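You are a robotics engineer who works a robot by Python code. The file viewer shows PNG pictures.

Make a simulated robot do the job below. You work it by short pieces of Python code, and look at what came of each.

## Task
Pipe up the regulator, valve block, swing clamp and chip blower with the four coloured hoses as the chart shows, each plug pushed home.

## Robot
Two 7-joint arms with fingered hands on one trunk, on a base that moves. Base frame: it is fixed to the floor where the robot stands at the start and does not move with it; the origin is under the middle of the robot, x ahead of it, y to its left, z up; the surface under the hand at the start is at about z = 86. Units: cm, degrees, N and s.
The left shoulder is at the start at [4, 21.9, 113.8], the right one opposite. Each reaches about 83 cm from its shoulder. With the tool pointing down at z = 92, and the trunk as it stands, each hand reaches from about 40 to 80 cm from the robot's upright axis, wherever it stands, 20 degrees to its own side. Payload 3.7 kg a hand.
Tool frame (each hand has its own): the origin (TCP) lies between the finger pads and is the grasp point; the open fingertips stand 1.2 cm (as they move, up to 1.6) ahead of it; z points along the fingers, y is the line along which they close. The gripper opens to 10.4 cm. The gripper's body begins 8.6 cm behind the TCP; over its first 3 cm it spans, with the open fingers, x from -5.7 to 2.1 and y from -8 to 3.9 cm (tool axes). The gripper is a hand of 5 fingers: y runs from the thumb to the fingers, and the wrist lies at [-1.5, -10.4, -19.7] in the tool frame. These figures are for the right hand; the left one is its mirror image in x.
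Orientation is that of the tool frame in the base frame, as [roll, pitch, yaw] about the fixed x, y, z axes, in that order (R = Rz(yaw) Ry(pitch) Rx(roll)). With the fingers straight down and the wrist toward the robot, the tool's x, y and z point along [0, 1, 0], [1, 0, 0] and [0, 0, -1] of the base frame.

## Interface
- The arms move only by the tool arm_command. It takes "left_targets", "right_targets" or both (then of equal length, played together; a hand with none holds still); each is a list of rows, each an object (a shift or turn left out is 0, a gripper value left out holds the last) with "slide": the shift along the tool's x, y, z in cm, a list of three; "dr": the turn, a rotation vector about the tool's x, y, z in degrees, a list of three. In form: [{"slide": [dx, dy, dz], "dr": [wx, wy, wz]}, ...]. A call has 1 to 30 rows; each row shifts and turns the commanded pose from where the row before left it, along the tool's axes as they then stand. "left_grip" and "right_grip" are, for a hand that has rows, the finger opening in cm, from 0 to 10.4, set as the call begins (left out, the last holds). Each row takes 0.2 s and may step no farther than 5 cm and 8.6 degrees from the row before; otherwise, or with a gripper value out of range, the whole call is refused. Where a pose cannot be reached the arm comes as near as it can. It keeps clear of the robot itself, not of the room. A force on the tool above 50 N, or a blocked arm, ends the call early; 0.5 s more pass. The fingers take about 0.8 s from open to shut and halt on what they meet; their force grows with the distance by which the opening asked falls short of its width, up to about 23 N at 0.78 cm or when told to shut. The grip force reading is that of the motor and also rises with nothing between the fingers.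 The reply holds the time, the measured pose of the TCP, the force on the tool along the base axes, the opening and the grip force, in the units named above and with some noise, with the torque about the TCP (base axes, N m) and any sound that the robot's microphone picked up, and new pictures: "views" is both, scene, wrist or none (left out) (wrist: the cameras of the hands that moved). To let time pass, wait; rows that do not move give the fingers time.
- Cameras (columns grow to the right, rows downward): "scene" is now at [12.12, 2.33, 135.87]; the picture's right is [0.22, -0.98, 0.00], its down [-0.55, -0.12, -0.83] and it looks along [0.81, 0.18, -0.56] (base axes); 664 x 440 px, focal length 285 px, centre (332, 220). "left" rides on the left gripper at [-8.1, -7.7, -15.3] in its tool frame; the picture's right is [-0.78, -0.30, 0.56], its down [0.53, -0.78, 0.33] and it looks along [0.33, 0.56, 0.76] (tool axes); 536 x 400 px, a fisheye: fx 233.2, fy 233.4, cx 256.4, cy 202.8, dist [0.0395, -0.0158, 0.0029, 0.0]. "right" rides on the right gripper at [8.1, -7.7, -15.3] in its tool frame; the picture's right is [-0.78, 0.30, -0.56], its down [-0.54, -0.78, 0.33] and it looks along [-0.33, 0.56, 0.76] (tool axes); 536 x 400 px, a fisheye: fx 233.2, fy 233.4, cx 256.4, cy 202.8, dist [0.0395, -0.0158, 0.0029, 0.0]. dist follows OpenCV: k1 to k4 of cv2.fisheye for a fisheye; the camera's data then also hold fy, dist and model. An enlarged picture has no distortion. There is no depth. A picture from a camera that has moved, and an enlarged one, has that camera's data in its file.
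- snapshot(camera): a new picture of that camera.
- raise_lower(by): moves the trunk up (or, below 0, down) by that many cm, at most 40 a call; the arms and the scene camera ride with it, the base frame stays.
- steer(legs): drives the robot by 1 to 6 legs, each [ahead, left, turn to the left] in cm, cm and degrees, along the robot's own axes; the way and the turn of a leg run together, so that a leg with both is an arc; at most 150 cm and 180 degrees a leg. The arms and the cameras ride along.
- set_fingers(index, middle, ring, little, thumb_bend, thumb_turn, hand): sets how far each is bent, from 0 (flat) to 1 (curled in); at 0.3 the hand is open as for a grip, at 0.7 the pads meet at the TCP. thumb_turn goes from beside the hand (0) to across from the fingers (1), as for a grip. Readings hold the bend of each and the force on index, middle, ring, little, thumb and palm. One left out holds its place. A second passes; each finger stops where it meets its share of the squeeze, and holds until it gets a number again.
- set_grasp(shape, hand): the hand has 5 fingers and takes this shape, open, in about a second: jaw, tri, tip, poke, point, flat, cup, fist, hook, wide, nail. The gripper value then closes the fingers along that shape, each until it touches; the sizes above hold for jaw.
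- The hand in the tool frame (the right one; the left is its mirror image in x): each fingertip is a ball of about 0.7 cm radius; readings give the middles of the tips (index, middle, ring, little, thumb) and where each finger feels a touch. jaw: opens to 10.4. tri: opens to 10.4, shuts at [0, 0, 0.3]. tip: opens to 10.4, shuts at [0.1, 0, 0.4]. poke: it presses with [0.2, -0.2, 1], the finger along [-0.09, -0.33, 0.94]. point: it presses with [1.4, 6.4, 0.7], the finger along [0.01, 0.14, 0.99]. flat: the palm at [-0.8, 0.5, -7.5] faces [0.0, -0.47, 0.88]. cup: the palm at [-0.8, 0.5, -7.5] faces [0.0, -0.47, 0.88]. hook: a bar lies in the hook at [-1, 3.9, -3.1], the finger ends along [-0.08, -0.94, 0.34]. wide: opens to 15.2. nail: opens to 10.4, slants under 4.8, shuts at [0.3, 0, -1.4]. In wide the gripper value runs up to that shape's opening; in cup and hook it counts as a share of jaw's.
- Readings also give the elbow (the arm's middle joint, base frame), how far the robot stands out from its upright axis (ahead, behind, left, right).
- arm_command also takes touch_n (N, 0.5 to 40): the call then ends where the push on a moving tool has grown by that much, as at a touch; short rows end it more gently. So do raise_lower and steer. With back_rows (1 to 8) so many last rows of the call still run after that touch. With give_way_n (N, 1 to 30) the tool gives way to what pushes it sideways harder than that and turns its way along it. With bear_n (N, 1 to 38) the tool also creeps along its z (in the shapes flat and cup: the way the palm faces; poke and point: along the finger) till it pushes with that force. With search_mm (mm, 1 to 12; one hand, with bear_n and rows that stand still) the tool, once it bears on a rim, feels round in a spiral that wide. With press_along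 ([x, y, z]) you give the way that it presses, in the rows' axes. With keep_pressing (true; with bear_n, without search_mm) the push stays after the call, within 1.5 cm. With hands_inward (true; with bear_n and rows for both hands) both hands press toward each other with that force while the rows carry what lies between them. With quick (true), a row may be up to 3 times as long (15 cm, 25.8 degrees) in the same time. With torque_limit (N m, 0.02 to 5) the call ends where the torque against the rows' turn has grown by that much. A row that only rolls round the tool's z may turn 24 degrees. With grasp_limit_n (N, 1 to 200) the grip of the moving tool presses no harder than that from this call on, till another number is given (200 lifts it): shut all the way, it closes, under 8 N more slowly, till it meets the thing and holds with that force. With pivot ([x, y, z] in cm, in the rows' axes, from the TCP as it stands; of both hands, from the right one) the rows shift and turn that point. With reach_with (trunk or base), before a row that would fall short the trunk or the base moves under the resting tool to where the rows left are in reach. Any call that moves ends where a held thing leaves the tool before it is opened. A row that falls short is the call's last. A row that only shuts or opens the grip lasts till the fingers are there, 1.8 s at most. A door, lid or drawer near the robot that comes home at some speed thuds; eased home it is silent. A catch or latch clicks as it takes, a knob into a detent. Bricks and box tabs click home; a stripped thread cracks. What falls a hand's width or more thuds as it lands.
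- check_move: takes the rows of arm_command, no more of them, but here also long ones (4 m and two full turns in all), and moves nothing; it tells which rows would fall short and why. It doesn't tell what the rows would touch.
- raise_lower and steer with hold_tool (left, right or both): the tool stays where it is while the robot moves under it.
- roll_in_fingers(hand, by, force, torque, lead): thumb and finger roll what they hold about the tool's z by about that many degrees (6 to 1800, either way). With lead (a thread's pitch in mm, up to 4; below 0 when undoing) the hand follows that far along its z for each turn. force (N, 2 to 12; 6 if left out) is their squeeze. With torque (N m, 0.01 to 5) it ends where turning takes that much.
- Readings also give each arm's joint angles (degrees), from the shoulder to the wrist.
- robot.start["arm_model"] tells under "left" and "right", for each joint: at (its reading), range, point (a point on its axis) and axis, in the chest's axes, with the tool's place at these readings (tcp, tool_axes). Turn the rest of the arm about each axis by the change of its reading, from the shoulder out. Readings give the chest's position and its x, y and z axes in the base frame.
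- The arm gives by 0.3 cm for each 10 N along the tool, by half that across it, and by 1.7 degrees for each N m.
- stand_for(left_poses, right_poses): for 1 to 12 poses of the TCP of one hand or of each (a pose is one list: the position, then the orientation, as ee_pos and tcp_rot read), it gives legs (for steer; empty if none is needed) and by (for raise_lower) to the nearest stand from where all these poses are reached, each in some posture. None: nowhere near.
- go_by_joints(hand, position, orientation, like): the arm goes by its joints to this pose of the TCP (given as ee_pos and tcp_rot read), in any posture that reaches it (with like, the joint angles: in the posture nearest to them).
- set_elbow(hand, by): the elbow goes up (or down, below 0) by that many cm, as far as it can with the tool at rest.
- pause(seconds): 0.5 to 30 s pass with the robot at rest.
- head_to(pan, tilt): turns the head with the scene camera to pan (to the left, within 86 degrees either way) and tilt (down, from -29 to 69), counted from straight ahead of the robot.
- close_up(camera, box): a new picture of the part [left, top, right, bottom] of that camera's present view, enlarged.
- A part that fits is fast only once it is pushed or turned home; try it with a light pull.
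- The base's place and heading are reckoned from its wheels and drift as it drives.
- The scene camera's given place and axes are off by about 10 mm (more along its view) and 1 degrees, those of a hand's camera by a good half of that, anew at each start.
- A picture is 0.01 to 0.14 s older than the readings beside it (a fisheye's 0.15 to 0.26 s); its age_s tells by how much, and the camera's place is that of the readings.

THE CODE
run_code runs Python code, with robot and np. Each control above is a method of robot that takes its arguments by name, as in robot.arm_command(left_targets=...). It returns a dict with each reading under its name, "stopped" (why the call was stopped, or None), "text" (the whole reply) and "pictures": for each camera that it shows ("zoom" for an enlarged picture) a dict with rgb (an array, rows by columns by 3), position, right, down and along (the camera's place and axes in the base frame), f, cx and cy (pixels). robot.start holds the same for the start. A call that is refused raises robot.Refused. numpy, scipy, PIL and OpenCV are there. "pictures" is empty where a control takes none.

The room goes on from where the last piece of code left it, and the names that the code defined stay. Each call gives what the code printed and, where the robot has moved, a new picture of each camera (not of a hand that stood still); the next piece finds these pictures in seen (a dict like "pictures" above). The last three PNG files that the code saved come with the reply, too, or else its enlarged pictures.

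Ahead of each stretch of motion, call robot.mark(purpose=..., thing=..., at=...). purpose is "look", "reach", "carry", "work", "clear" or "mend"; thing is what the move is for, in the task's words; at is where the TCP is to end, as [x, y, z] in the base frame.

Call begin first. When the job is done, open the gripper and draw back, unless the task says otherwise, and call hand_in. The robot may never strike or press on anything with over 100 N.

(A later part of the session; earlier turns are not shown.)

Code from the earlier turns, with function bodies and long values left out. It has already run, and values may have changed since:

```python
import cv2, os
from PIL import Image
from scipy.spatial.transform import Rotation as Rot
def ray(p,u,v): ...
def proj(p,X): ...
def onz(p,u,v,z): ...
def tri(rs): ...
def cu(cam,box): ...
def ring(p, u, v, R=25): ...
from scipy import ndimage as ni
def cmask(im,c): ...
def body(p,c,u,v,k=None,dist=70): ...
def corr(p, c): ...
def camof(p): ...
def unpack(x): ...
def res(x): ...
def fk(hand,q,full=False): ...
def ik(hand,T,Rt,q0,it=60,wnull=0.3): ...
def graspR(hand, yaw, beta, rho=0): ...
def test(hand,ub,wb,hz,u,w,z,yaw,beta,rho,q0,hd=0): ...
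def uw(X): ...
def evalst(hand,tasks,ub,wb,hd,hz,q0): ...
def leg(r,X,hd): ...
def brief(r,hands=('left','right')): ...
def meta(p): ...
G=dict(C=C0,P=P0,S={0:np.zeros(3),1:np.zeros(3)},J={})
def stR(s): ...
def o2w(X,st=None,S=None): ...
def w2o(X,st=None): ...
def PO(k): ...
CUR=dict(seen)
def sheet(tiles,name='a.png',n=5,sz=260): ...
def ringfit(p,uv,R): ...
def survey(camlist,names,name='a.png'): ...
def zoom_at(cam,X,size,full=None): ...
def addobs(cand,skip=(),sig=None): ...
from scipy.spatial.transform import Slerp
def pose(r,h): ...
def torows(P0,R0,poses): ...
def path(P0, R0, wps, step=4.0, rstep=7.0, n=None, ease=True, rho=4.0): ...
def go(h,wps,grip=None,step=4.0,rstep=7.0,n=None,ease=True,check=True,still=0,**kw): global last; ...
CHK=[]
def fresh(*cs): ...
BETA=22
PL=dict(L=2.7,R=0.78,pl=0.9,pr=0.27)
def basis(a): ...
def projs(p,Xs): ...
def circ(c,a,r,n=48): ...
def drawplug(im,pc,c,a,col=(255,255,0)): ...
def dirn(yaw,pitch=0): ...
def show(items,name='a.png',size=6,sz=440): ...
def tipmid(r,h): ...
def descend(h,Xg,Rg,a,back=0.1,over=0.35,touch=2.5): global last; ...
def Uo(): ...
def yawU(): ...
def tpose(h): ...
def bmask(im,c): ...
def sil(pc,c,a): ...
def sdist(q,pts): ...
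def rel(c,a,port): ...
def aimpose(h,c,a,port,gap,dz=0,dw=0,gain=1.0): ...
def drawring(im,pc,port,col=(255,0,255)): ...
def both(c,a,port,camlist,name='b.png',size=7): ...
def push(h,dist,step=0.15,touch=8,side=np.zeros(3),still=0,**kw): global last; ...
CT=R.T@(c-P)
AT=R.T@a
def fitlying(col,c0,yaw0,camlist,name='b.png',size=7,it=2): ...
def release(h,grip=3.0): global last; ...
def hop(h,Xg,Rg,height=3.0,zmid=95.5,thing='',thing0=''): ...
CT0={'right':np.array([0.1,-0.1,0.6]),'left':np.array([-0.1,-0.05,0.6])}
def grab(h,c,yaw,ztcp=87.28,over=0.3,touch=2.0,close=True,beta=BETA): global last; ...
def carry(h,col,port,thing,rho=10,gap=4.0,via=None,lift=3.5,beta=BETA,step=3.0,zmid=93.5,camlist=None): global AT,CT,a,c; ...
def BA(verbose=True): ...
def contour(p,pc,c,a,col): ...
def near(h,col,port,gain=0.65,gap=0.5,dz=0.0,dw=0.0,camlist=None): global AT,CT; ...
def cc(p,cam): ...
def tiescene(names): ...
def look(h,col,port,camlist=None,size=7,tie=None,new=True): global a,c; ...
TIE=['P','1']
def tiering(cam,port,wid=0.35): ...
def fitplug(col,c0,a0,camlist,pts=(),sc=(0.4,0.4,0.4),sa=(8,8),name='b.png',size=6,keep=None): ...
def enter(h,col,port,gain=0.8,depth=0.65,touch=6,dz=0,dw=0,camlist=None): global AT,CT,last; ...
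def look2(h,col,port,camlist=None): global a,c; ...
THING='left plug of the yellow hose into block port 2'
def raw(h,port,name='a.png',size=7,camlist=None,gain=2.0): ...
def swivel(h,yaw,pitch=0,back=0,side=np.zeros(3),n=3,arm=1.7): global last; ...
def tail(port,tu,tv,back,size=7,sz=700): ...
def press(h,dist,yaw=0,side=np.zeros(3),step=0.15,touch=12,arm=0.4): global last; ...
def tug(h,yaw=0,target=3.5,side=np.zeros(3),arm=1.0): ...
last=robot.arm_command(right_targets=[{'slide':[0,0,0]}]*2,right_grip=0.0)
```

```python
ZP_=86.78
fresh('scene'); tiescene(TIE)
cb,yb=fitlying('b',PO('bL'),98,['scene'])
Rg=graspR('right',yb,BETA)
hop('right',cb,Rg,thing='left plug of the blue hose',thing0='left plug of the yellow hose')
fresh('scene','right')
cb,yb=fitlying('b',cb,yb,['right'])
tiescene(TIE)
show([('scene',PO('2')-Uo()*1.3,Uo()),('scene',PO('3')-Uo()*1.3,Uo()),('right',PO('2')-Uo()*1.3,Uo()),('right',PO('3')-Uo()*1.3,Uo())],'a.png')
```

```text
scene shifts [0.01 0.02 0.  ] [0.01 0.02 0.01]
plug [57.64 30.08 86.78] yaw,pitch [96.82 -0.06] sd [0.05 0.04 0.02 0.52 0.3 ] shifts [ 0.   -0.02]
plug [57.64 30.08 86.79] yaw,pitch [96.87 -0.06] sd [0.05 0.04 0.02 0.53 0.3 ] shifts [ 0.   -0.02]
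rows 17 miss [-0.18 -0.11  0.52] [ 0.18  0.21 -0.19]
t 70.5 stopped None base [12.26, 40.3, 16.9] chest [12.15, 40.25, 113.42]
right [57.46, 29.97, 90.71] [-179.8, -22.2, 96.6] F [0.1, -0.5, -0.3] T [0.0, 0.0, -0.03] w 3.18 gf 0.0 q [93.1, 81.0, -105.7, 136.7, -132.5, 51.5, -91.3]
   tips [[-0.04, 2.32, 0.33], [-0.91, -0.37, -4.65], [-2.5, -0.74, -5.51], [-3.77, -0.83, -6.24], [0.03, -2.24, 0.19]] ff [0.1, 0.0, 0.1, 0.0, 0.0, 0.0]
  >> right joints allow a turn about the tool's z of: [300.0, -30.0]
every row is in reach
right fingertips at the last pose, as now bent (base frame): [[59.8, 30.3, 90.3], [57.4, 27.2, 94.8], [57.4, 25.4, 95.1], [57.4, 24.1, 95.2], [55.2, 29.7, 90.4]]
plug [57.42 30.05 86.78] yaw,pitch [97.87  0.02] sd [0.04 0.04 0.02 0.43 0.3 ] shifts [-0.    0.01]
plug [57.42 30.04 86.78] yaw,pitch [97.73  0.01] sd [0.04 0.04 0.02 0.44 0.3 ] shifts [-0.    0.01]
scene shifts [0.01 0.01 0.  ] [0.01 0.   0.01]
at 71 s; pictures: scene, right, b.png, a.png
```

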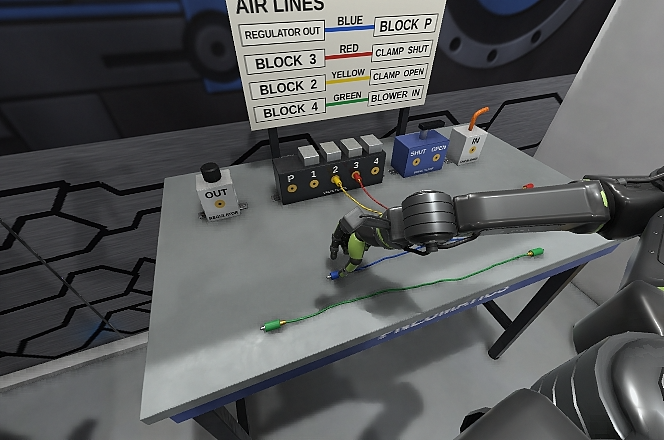

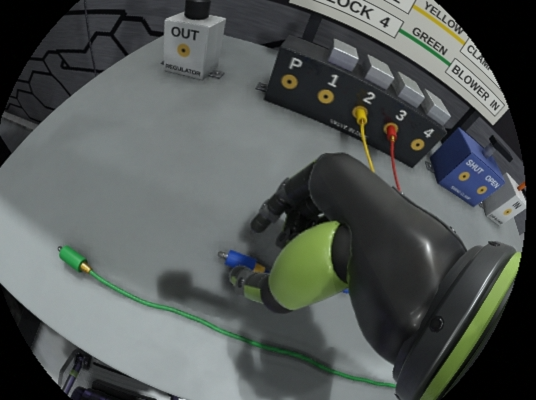

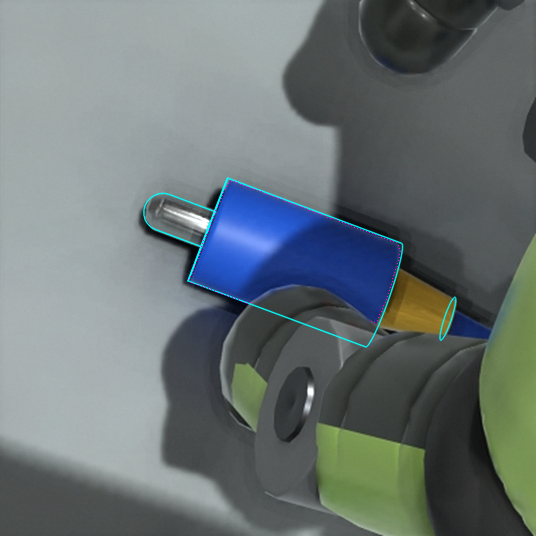

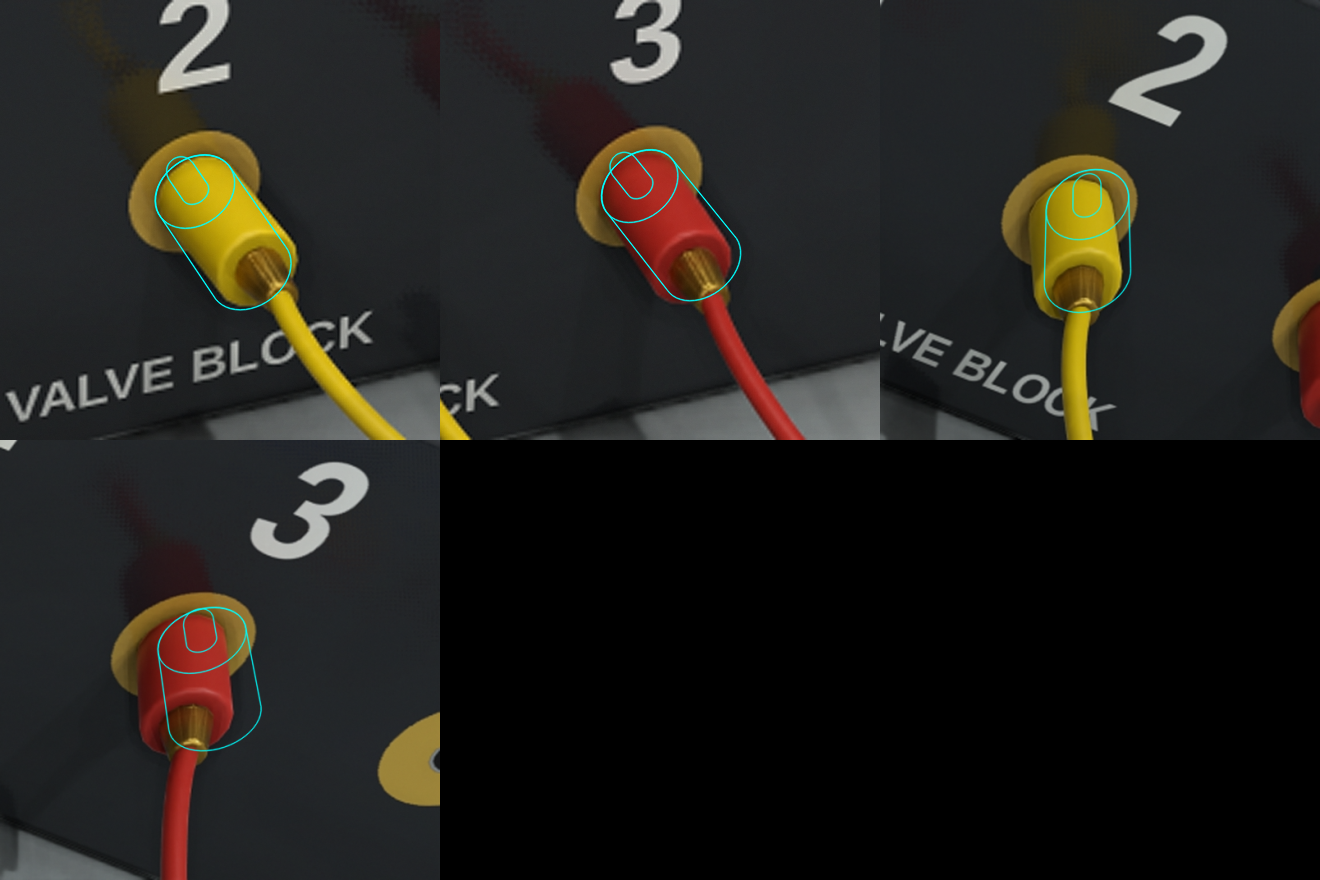

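```python
grab('right',cb,yb)
fresh('scene','right'); P,R=tpose('right')
c,a=fitplug('b',P+R@CT0['right'],dirn(yb),['right'],sc=(.4,.4,.05),sa=(8,1)); print('in tool',R.T@(c-P),R.T@a)
```

```text
t 73.5 stopped stopped in row 10 (right hand): the force on the tool changed by as much as was asked; the commanded pose now lies on the row's line, as far along as the tool got base [12.26, 40.3, 16.9] chest [12.16, 40.21, 113.43]
right [57.52, 29.72, 87.26] [179.8, -22.0, 97.7] F [0.2, -0.1, 0.1] T [0.0, 0.03, 0.0] w 3.18 gf 0.1 q [90.9, 79.9, -111.6, 134.6, -141.3, 46.5, -87.7]
   tips [[-0.04, 2.32, 0.33], [-0.91, -0.37, -4.65], [-2.5, -0.74, -5.51], [-3.77, -0.83, -6.24], [0.03, -2.24, 0.19]] ff [0.1, 0.0, 0.0, 0.0, 0.4, 0.1]
  >> right_touch: [-, -, -, -, [-0.54, -2.52, 1.15]]
  >> right joints allow a turn about the tool's z of: [300.0, -20.0]
  >> stopped in row 10 (right hand): the force on the tool changed by as much as was asked; the commanded pose now lies on the row's line, as far along as the tool got
aim [57.51 29.89 87.28]
t 75.4 stopped None base [12.26, 40.3, 16.9] chest [12.16, 40.21, 113.43]
right [57.53, 29.71, 87.27] [179.8, -22.0, 97.7] F [1.0, -0.5, 0.8] T [0.01, 0.02, 0.02] w 0.9 gf 10.0 q [90.9, 79.9, -111.6, 134.6, -141.3, 46.5, -87.7]
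   tips [[0.25, 1.0, 0.47], [-0.91, -0.4, -5.35], [-2.5, -0.72, -6.25], [-3.6, -0.83, -6.68], [0.0, -1.35, 0.35]] ff [9.8, 0.0, 0.0, 0.1, 10.6, 0.1]
  >> left_mean force: [0.14, 0.19, 0.02]
  >> right_mean force: [-0.07, -0.1, 0.88]
  >> right_touch: [[0.1, 0.6, 0.38], -, -, -, [-0.05, -0.93, 0.35]]
  >> right joints allow a turn about the tool's z of: [300.0, -20.0]
plug [57.42 29.98 86.75] yaw,pitch [108.05  -0.88] sd [0.05 0.04 0.04 0.52 0.75] shifts [ 0.01 -0.01]
in tool [ 0.09 -0.16  0.59] [ 0.91 -0.18  0.38]
at 75 s; pictures: scene, right, b.png
```

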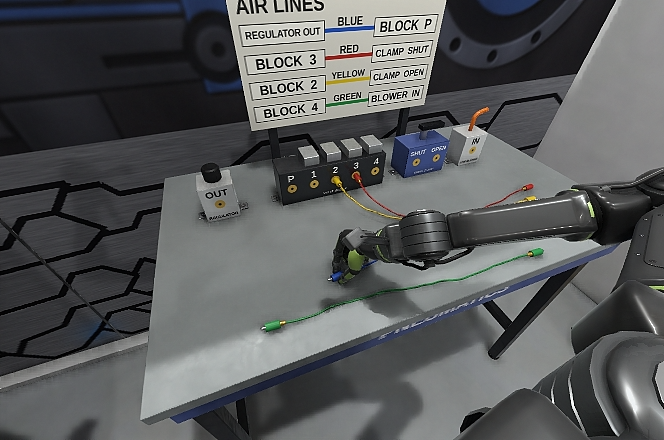

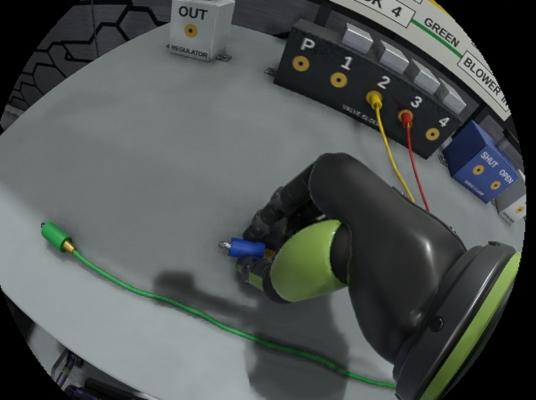

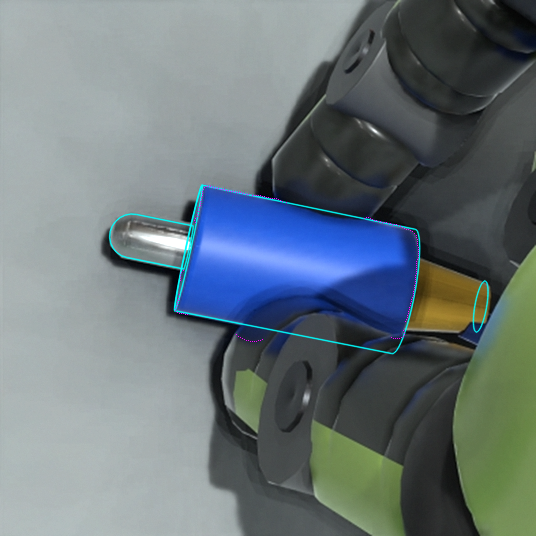

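```python
def tw(u,w,z): return w2o(G['U']*u+G['W']*w+[0,0,z])
def carry(h,col,port,thing,rho=10,gap=4.0,via=None,lift=3.5,beta=BETA,step=3.0,zmid=93.5,dyaw=0,meas=None):
    global CT,AT,c,a
    P,R=pose(last,h); sx=1 if h=='right' else -1
    CT=CT0[h].copy(); AT=np.array([sx*np.cos(np.radians(beta)),0,np.sin(np.radians(beta))])
    if meas is not None: CT,AT=meas
    Ri=graspR(h,yawU()+dyaw,beta,rho); preI=PO(port)-Uo()*gap-Ri@(CT+AT*(PL['L']/2+PL['pl']))
    mid=Slerp([0,1],Rot.from_matrix(np.array([R,Ri])))
    if via is None: via=[((P+preI)/2*[1,1,0]-Uo()+[0,0,zmid],0.55)]
    wps=[(P+[0,0,lift],R)]+[(np.array(p),mid(f).as_matrix()) for p,f in via]+[(preI,Ri)]
    go(h,wps,step=step,rstep=6.5,check='only')
    if 'every row' not in CHK[-1]: return False
    robot.mark(purpose='carry',thing=thing,at=[float(v) for v in preI+Uo()*(gap-0.5)])
    go(h,wps,step=step,rstep=6.5,check=False); fresh('scene',h); return True
ok=carry('right','b','OUT','left plug of the blue hose to regulator OUT',rho=15,via=[(tw(63,35,92),0.25),(tw(71,42,92),0.62)],dyaw=-8,meas=(R.T@(c-P),R.T@a))
if ok:
    TIE=['P','1']; look('right','b','OUT',new=False)
```

```text
19 every row is in reach
right fingertips at the last pose, as now bent (base frame): [[75.5, 51.5, 90.5], [72.3, 51.6, 95.7], [70.5, 51.8, 95.9], [69.3, 51.9, 96.0], [75.3, 53.7, 91.1]]
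rows 19 miss [-0.07  0.32 -0.22] [-0.1   0.12  0.24]
t 79.8 stopped None base [12.26, 40.3, 16.9] chest [12.32, 40.52, 113.5]
right [75.15, 52.5, 90.97] [-164.0, -21.1, -6.2] F [0.1, -0.1, -0.2] T [-0.05, 0.02, 0.01] w 1.0 gf 10.6 q [87.2, -1.1, -89.6, 46.2, -118.8, 101.5, -17.6]
   tips [[0.16, 1.09, 0.37], [-0.93, -0.37, -5.83], [-2.51, -0.43, -6.52], [-3.77, -0.53, -7.03], [0.12, -1.31, 0.29]] ff [9.0, 0.0, 0.0, 0.0, 9.0, 0.0]
  >> right_touch: [[0.16, 0.64, 0.4], -, -, -, [0.06, -0.79, 0.41]]
  >> right joints allow a turn about the tool's z of: [30.0, -200.0]
ring shift right [ 0.11 -0.04  0.04] extent ratio 1.01
Traceback (most recent call last):
  File "code62", line 18, in <module>
    TIE=['P','1']; look('right','b','OUT',new=False)
                   ~~~~^^^^^^^^^^^^^^^^^^^^^^^^^^^^^
  File "code45", line 36, in look
    c,a=fitplug(col,P+R@CT,R@AT,camlist,sc=(.3,.3,.15),sa=(4,4),size=size); rel(c,a,port); print('in tool',R.T@(c-P),R.T@a,'was',CT,AT)
        ~~~~~~~^^^^^^^^^^^^^^^^^^^^^^^^^^^^^^^^^^^^^^^^^^^^^^^^^^^^^^^^^^^
  File "code46", line 18, in fitplug
    p=zoom_at(cam,c0+0.3*a0,size); pc=cc(p,cam); cs,scale=contour(p,pc,c0,a0,col); V.append((cam,p,pc,cs,scale))
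                                                          ~~~~~~~^^^^^^^^^^^^^^^^
  File "code43", line 58, in contour
    i=max(range(1,n+1),key=lambda i:((lab==i)&(reg>0)).sum())
ValueError: max() iterable argument is empty
at 80 s; pictures: scene, right, 386_zoom.png, 387_zoom.png, 388_zoom.png
```

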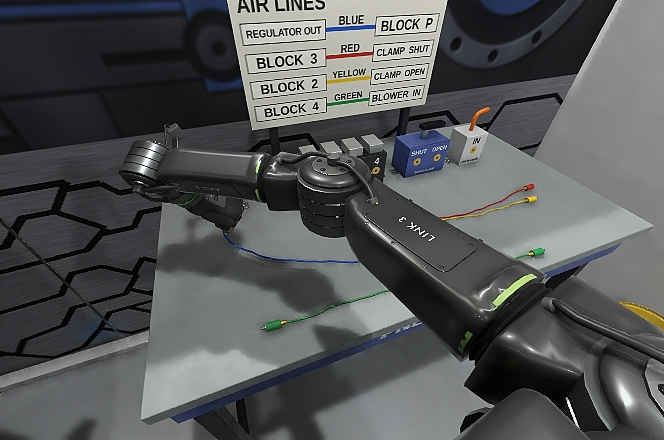

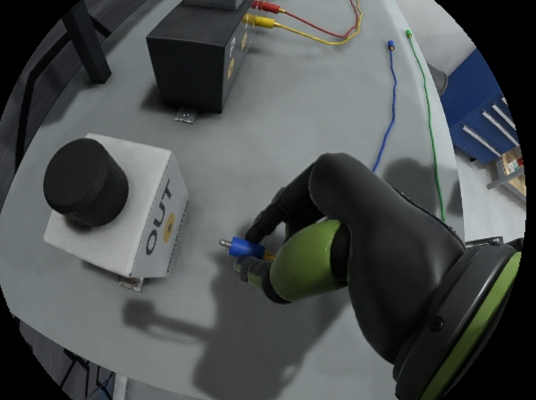

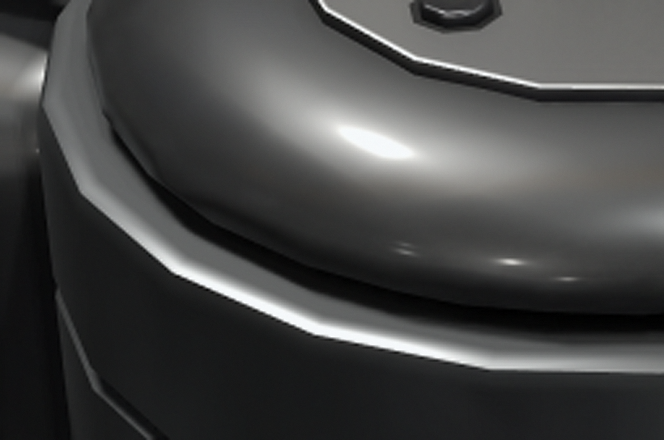

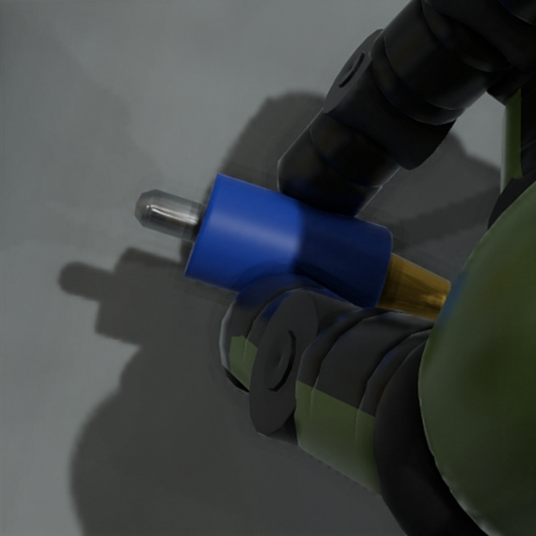

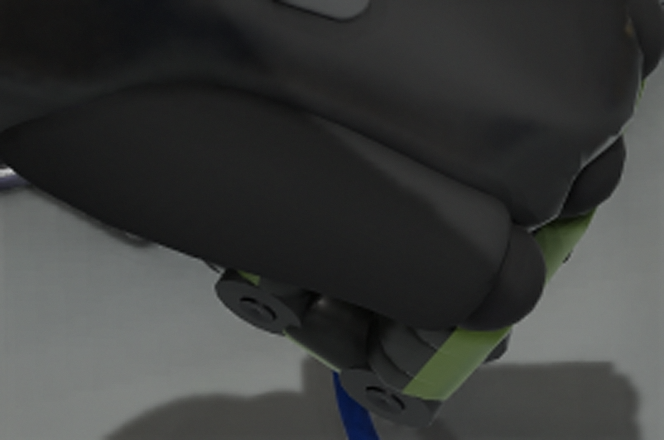

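```python
fresh('left'); P,R=tpose('right')
z=zoom_at('left',P+Uo()*3,12); Image.fromarray(cv2.convertScaleAbs(z['rgb'],alpha=1.6)).save('a.png')
Image.fromarray(CUR['left']['rgb']).save('b.png')
```

```text
at 80 s; pictures: a.png, b.png
```

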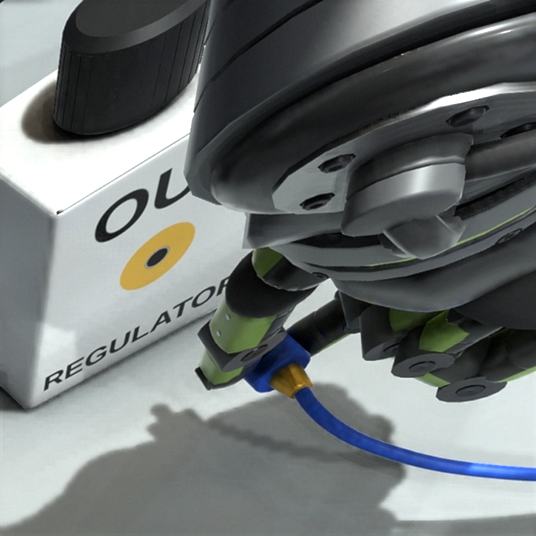

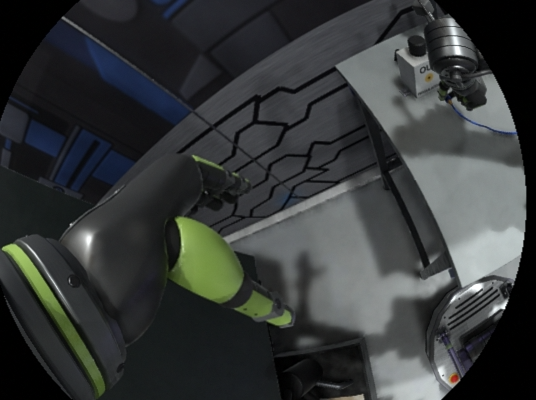

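```python
def look(h,col,port,camlist=None,size=7,new=True,ties=True):
    global c,a
    camlist=camlist or [h,'scene']
    if new: fresh(*set(camlist+[h]))
    P,R=tpose(h)
    for cam in camlist:
        try:
            if cam=='scene': tiescene(TIE)
            elif ties: tiering(cam,port)
        except Exception as ex: print('no ring',cam,ex)
    c,a=fitplug(col,P+R@CT,R@AT,camlist,sc=(.3,.3,.15),sa=(5,4),size=size,name='a.png'); rel(c,a,port); print('in tool',R.T@(c-P),R.T@a,'was',CT,AT)
    both(c,a,port,camlist)
look('right','b','OUT',['right','left'],new=False)
```

```text
ring shift right [ 0.11 -0.04  0.04] extent ratio 1.0
ring shift left [-0.07  0.06 -0.1 ] extent ratio 1.01
plug [75.48 52.66 90.34] yaw,pitch [3.06 0.37] sd [0.03 0.03 0.05 0.4  0.78] shifts [-0.02 -0.03  0.01  0.04]
pin tip - port (along,left,up) [-4.02 -0.06 -0.46] yaw err -4.4 pitch 0.4
in tool [ 0.11 -0.1   0.7 ] [ 0.92 -0.06  0.38] was [ 0.09 -0.16  0.59] [ 0.91 -0.18  0.38]
at 80 s; pictures: a.png, b.png
```

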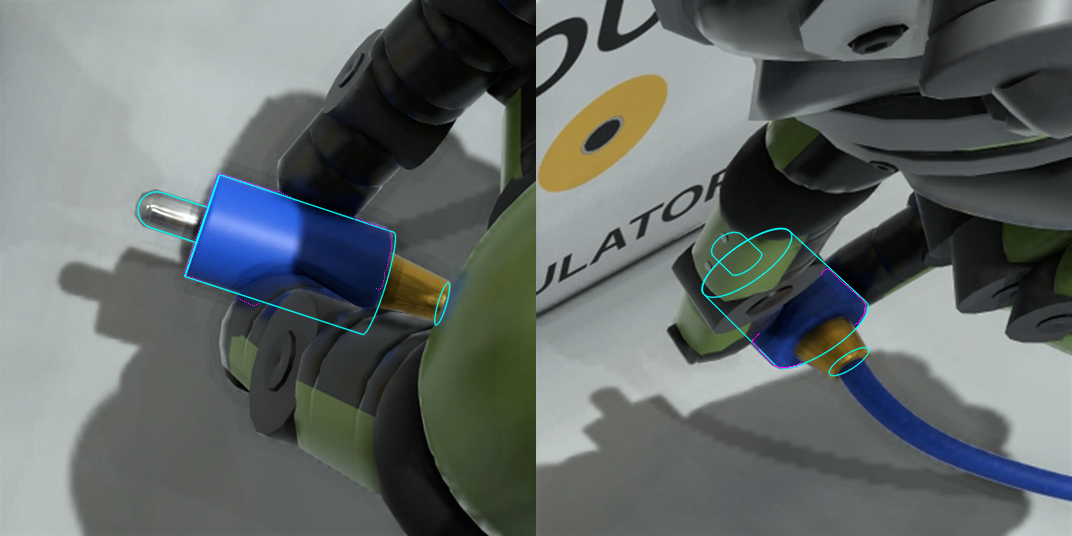

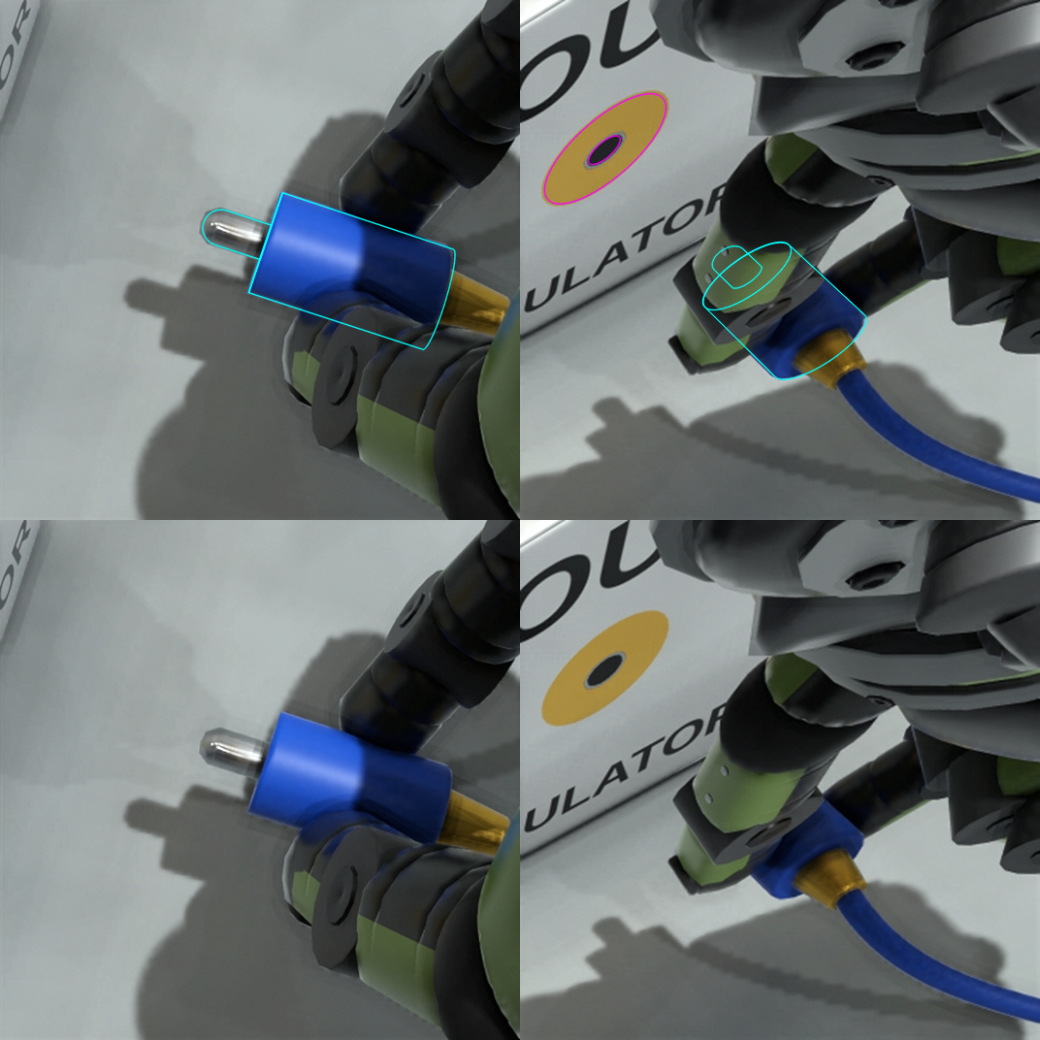

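```python
def ikb(h,T,RT):
    A=np.array(last['chest axes']).T; ch=np.array(last['chest position'])
    q,e,mg,pts=ik(h,A.T@(T-ch),A.T@RT,last[h+'_joint angles'],wnull=0.0); return np.round(q),round(e,2),round(mg)
print(ikb('right',*pose(last,'right')))
for roll in (0,6,12,18):
  for gain in (0.3,1.0):
    T,RT=aimpose('right',c,a,'OUT',-1.7,gain=gain); D=Rot.from_rotvec(Uo()*np.radians(roll)).as_matrix(); X=PO('OUT')
    T=X+D@(T-X);RT=D@RT
    print(roll,gain,ikb('right',T,RT))
T,RT=aimpose('right',c,a,'OUT',-1.7,gain=0.3); go('right',[(T,RT)],check='only')
```

```text
(array([  87.,   -2.,  -90.,   45., -119.,  101.,  -18.]), np.float64(0.0), 14)
0 0.3 (array([  88.,  -19.,  -93.,    2., -118.,   88.,  -42.]), np.float64(1.32), 0)
0 1.0 (array([  88.,  -20.,  -91.,    2., -119.,   86.,  -46.]), np.float64(1.65), 0)
6 0.3 (array([  88.,  -15.,  -87.,    8., -118.,   86.,  -40.]), np.float64(0.23), 6)
6 1.0 (array([  88.,  -11.,  -87.,   15., -118.,   87.,  -39.]), np.float64(0.0), 12)
12 0.3 (array([  87.,   -5.,  -84.,   25., -116.,   87.,  -33.]), np.float64(0.0), 18)
12 1.0 (array([  87.,   -2.,  -85.,   30., -116.,   87.,  -33.]), np.float64(0.0), 21)
18 0.3 (array([  86.,    1.,  -82.,   34., -114.,   86.,  -29.]), np.float64(0.0), 24)
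18 1.0 (array([  86.,    4.,  -82.,   38., -114.,   85.,  -30.]), np.float64(0.0), 27)
4 right hand would fall short: row 3, 4 (row 3: the arm is stretched; short by 1.0 cm and 0.0 degrees; no clear posture reaches the last pose from here; it does with the base 10.0 cm ahead and 0.0 to the left; it does with the tool turned by [28.0, -2.0, 11.0] degrees about the base axes; with reach_with the robot looks for a place from which the rows are in reach)
right fingertips at the last pose, as now bent (base frame): [[81.2, 52.1, 90.9], [77.8, 52.0, 96.5], [76.1, 52.2, 96.7], [74.8, 52.2, 96.6], [81.0, 54.4, 91.6]]
at 80 s; pictures: scene
```

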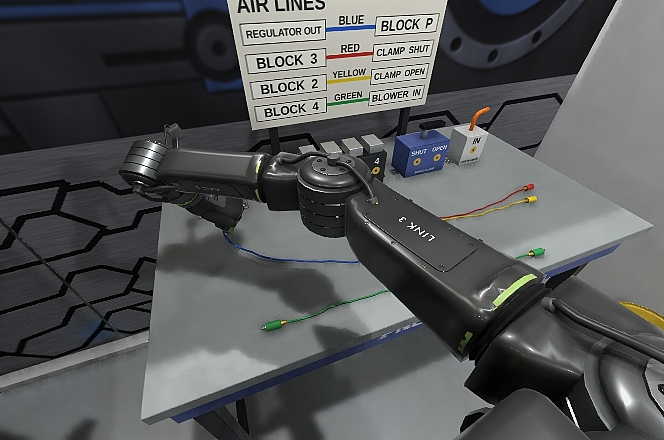

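```python
def rolled(T,RT,port,roll):
    D=Rot.from_rotvec(Uo()*np.radians(roll)).as_matrix(); X=PO(port); return X+D@(T-X),D@RT
T,RT=rolled(*aimpose('right',c,a,'OUT',-1.7,gain=0.3),'OUT',24); print(ikb('right',T,RT)); go('right',[(T,RT)],check='only')
if 'every row' in CHK[-1]:
    P,R=tpose('right'); CT=R.T@(c-P); AT=R.T@a
    T,RT=rolled(*aimpose('right',c,a,'OUT',0.6,gain=0.3),'OUT',24)
    go('right',[(T,RT)],n=6,check=False)
    look('right','b','OUT',['right','left'])
```

```text
(array([  85.,    6.,  -79.,   41., -112.,   83.,  -27.]), np.float64(0.0), 29)
6 every row is in reach
right fingertips at the last pose, as now bent (base frame): [[81.1, 52.2, 90.5], [78.1, 49.8, 95.8], [76.4, 49.9, 96.0], [75.1, 49.9, 96.0], [81.0, 54.0, 92.1]]
rows 6 miss [ 0.08 -0.05  0.15] [-0.27  0.    0.03]
t 82.2 stopped None base [12.26, 40.3, 16.9] chest [12.34, 40.49, 113.5]
right [78.65, 52.65, 91.53] [-140.1, -14.3, -12.2] F [0.1, 0.0, 0.1] T [0.01, -0.01, 0.0] w 1.06 gf 10.4 q [84.3, 11.5, -79.5, 53.4, -112.6, 86.3, -20.1]
   tips [[0.14, 1.06, 0.39], [-0.93, -0.37, -5.83], [-2.51, -0.43, -6.52], [-3.77, -0.53, -7.03], [0.29, -1.3, 0.25]] ff [9.2, 0.0, 0.1, 0.0, 9.2, 0.0]
  >> right_touch: [[0.15, 0.66, 0.41], -, -, -, [0.22, -0.75, 0.37]]
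  >> right joints allow a turn about the tool's z of: [40.0, -90.0]
ring shift right [ 0.19 -0.55 -0.16] extent ratio 0.71
ring shift left [-0.1  -0.02 -0.08] extent ratio 0.96
plug [78.97 52.97 91.11] yaw,pitch [-1.95 -4.98] sd [0.03 0.02 0.04 0.31 0.72] shifts [-0.08  0.03  0.06  0.04]
pin tip - port (along,left,up) [-0.56 -0.39  0.1 ] yaw err -9.4 pitch -5.0
in tool [ 0.19 -0.1   0.56] [0.93 0.07 0.36] was [ 0.11 -0.1   0.7 ] [ 0.92 -0.06  0.38]
at 82 s; pictures: scene, right, a.png, b.png
```

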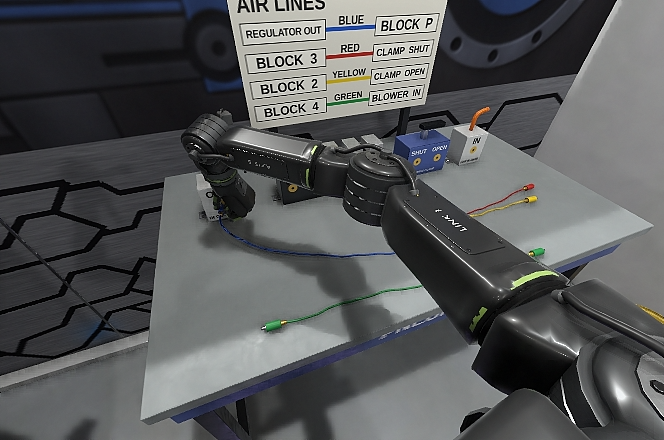

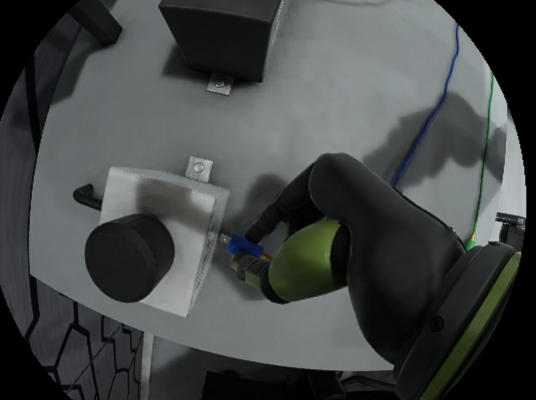

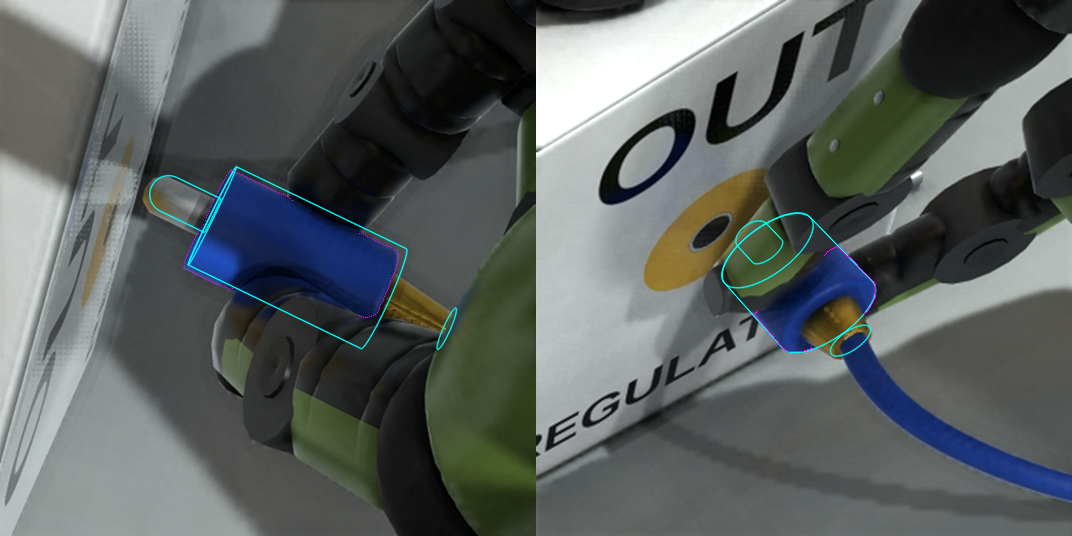

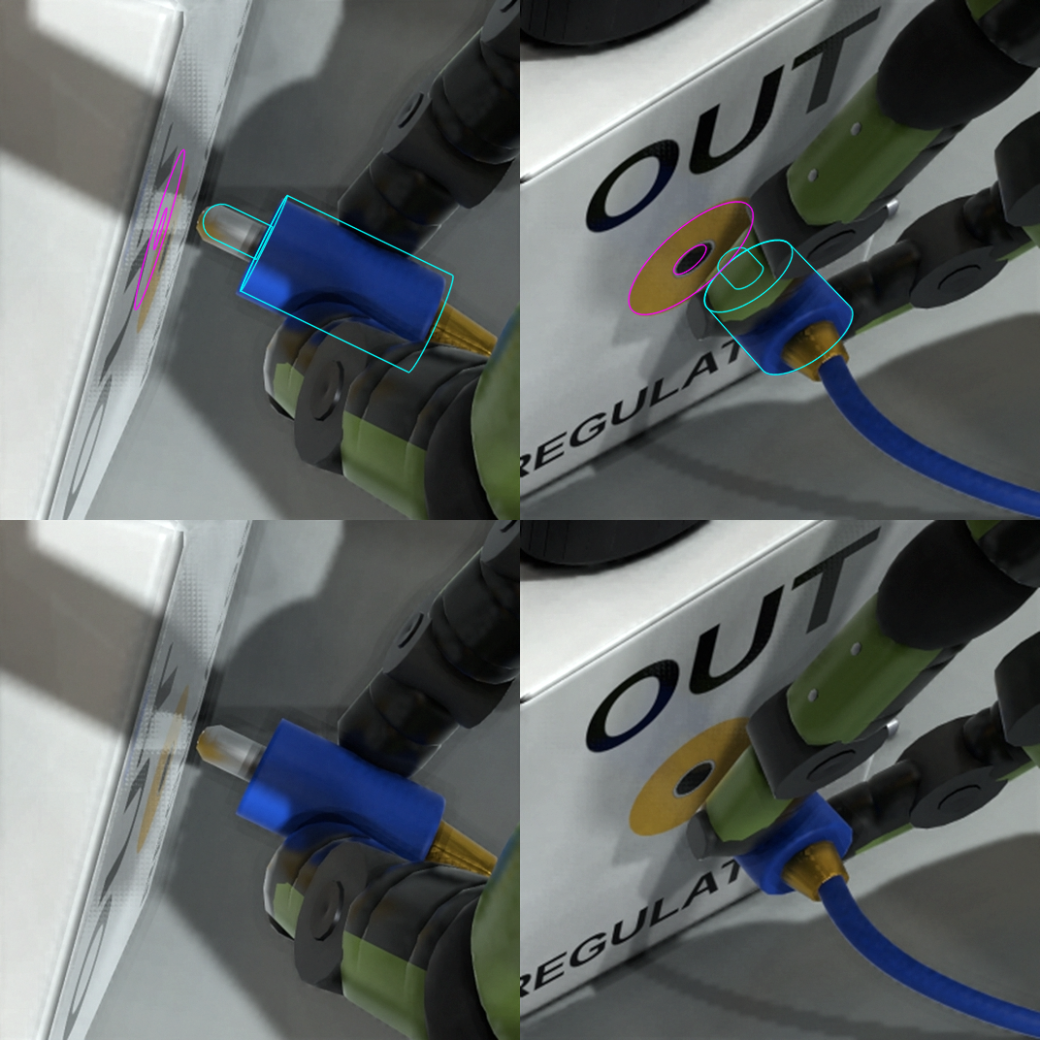

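```python
def tiering(cam,port,wid=0.45,dbg=False):
    G['shift'].pop(cam,None)
    X=PO(port); p=zoom_at(cam,X,5); pc=cc(p,cam); dep=(X-pc['position'])@pc['along']; scale=p['f']/dep
    q=projs(pc,circ(X,Uo(),1.2,180)); E=np.linalg.svd(q-q.mean(0),full_matrices=False)[2]; B=q@E.T
    H,Wd=p['rgb'].shape[:2]; gx,gy=np.meshgrid(np.arange(Wd),np.arange(H)); g0=gx*E[0,0]+gy*E[0,1]; g1=gx*E[1,0]+gy*E[1,1]
    reg=(g0>B[:,0].min()-wid*scale)&(g0<B[:,0].max()+wid*scale)&(g1>B[:,1].min()-0.3*scale)&(g1<B[:,1].max()+0.3*scale)
    f=cv2.GaussianBlur(p['rgb'],(0,0),1.0).astype(float); d=(f[...,0]-f[...,2])*reg*(f[...,1]>0.7*f[...,0])
    m=d>0.35*np.percentile(d[reg],97); lab,n=ni.label(m); ar=np.array([(lab==i).sum() for i in range(1,n+1)]); i0=ar.argmax()+1
    c1=g1[lab==i0].mean(); keep=[i for i in range(1,n+1) if ar[i-1]>0.04*ar.max() and abs(g1[lab==i].mean()-c1)<0.12*scale+0.5*np.ptp(B[:,1])]
    m=np.isin(lab,keep); A=np.c_[g0[m],g1[m]]
    e=((A.max(0)+A.min(0))-(B.max(0)+B.min(0)))/2@E; ext=np.ptp(A[:,0])/np.ptp(B[:,0])
    dl=-(e[0]*pc['right']+e[1]*pc['down'])/scale; v=(X-pc['position']);v/=np.linalg.norm(v); dl-=v*(dl@v)
    print('ring shift',cam,dl,'extent ratio',round(ext,2))
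    if 0.9<ext<1.1 and np.linalg.norm(dl)<0.5: G['shift'][cam]=(np.array(p['position']),dl)
look('right','b','OUT',['right','left'],new=False)
```

```text
ring shift right [ 0.15 -0.24 -0.06] extent ratio 0.99
ring shift left [-0.1  -0.02 -0.08] extent ratio 0.96
plug [79.11 52.85 90.95] yaw,pitch [-1.9  -4.72] sd [0.03 0.02 0.04 0.32 0.73] shifts [-0.04 -0.04  0.01  0.07]
pin tip - port (along,left,up) [-0.43 -0.53 -0.05] yaw err -9.4 pitch -4.7
in tool [0.31 0.1  0.65] [0.93 0.07 0.36] was [ 0.11 -0.1   0.7 ] [ 0.92 -0.06  0.38]
at 82 s; pictures: a.png, b.png
```

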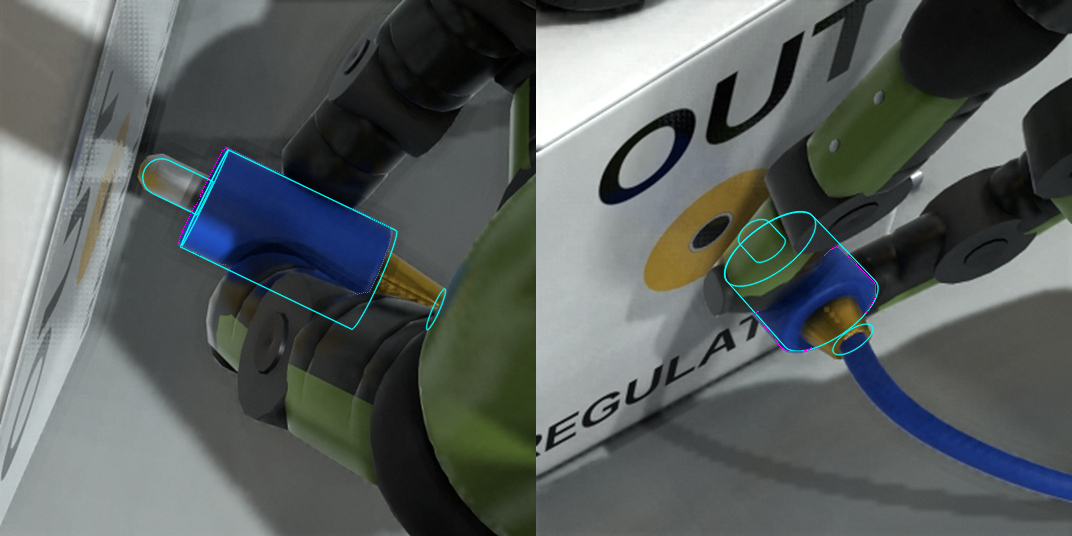

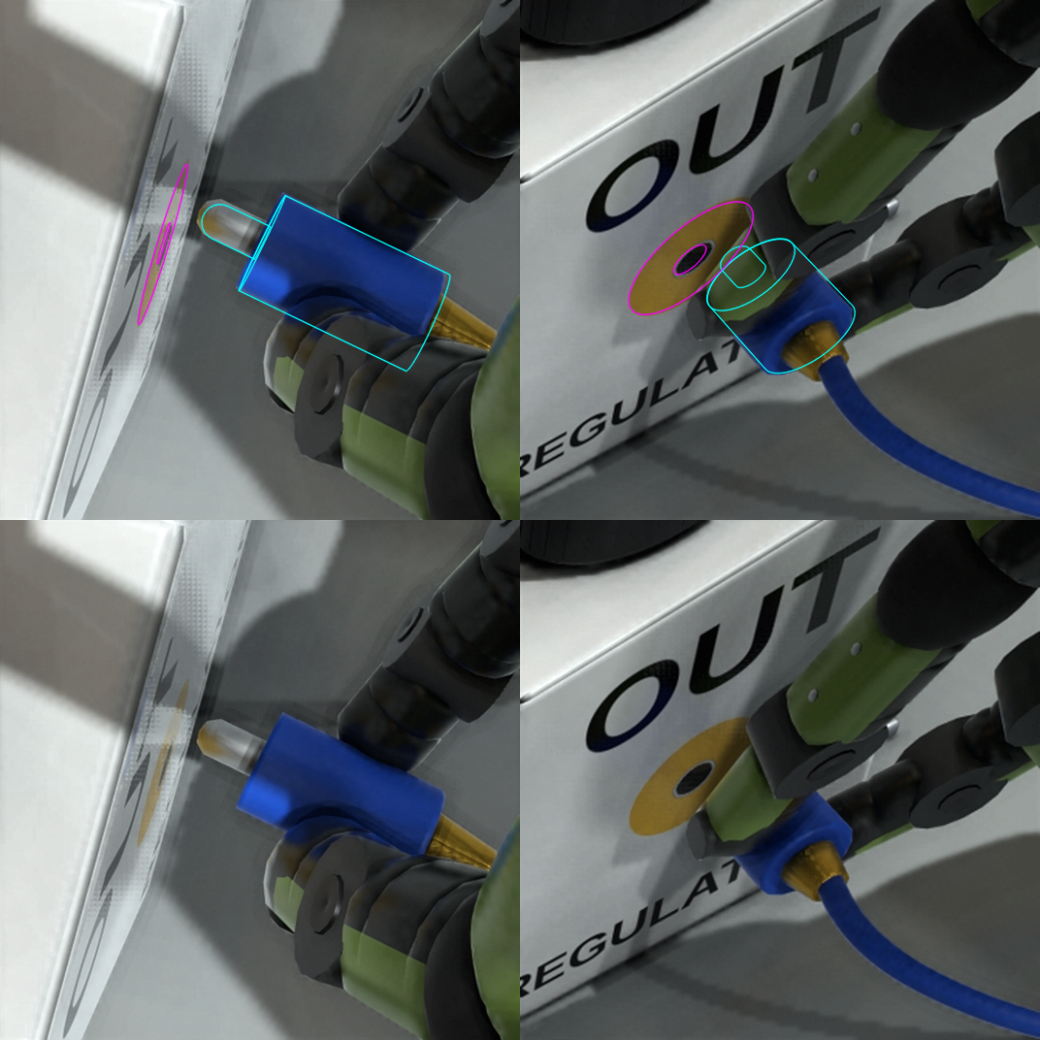

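```python
P,R=tpose('right'); CT=np.array([0.2,-0.1,0.62]); AT=R.T@a
T,RT=aimpose('right',c,a,'OUT',0.38,gain=0.55)
go('right',[(T,RT)],n=2,check=False)
look('right','b','OUT',['right','left'])
```

```text
rows 2 miss [-0.13 -0.16 -0.03] [-0.   -0.01 -0.34]
t 82.9 stopped None base [12.26, 40.3, 16.9] chest [12.34, 40.47, 113.5]
right [78.49, 52.78, 91.42] [-139.3, -16.8, -7.6] F [-0.2, 0.3, 0.1] T [-0.01, 0.02, -0.05] w 1.06 gf 10.2 q [83.8, 13.4, -80.1, 57.2, -113.8, 83.9, -22.8]
   tips [[0.14, 1.06, 0.39], [-0.93, -0.37, -5.83], [-2.51, -0.43, -6.52], [-3.77, -0.53, -7.03], [0.18, -1.27, 0.31]] ff [8.9, 0.0, 0.0, 0.0, 8.7, 0.0]
  >> right_touch: [[0.12, 0.69, 0.45], -, -, -, [0.2, -0.84, 0.4]]
  >> right joints allow a turn about the tool's z of: [40.0, -80.0]
ring shift right [ 0.25 -0.08 -0.01] extent ratio 0.99
ring shift left [-0.09  0.01 -0.09] extent ratio 0.99
plug [79.07 53.1  90.89] yaw,pitch [ 2.51 -1.89] sd [0.03 0.02 0.04 0.33 0.76] shifts [-0.03 -0.07 -0.    0.09]
pin tip - port (along,left,up) [-0.41 -0.11  0.  ] yaw err -5.0 pitch -1.9
in tool [ 0.27 -0.    0.74] [0.93 0.07 0.35] was [ 0.2  -0.1   0.62] [0.93 0.07 0.36]
at 83 s; pictures: scene, right, a.png, b.png
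```

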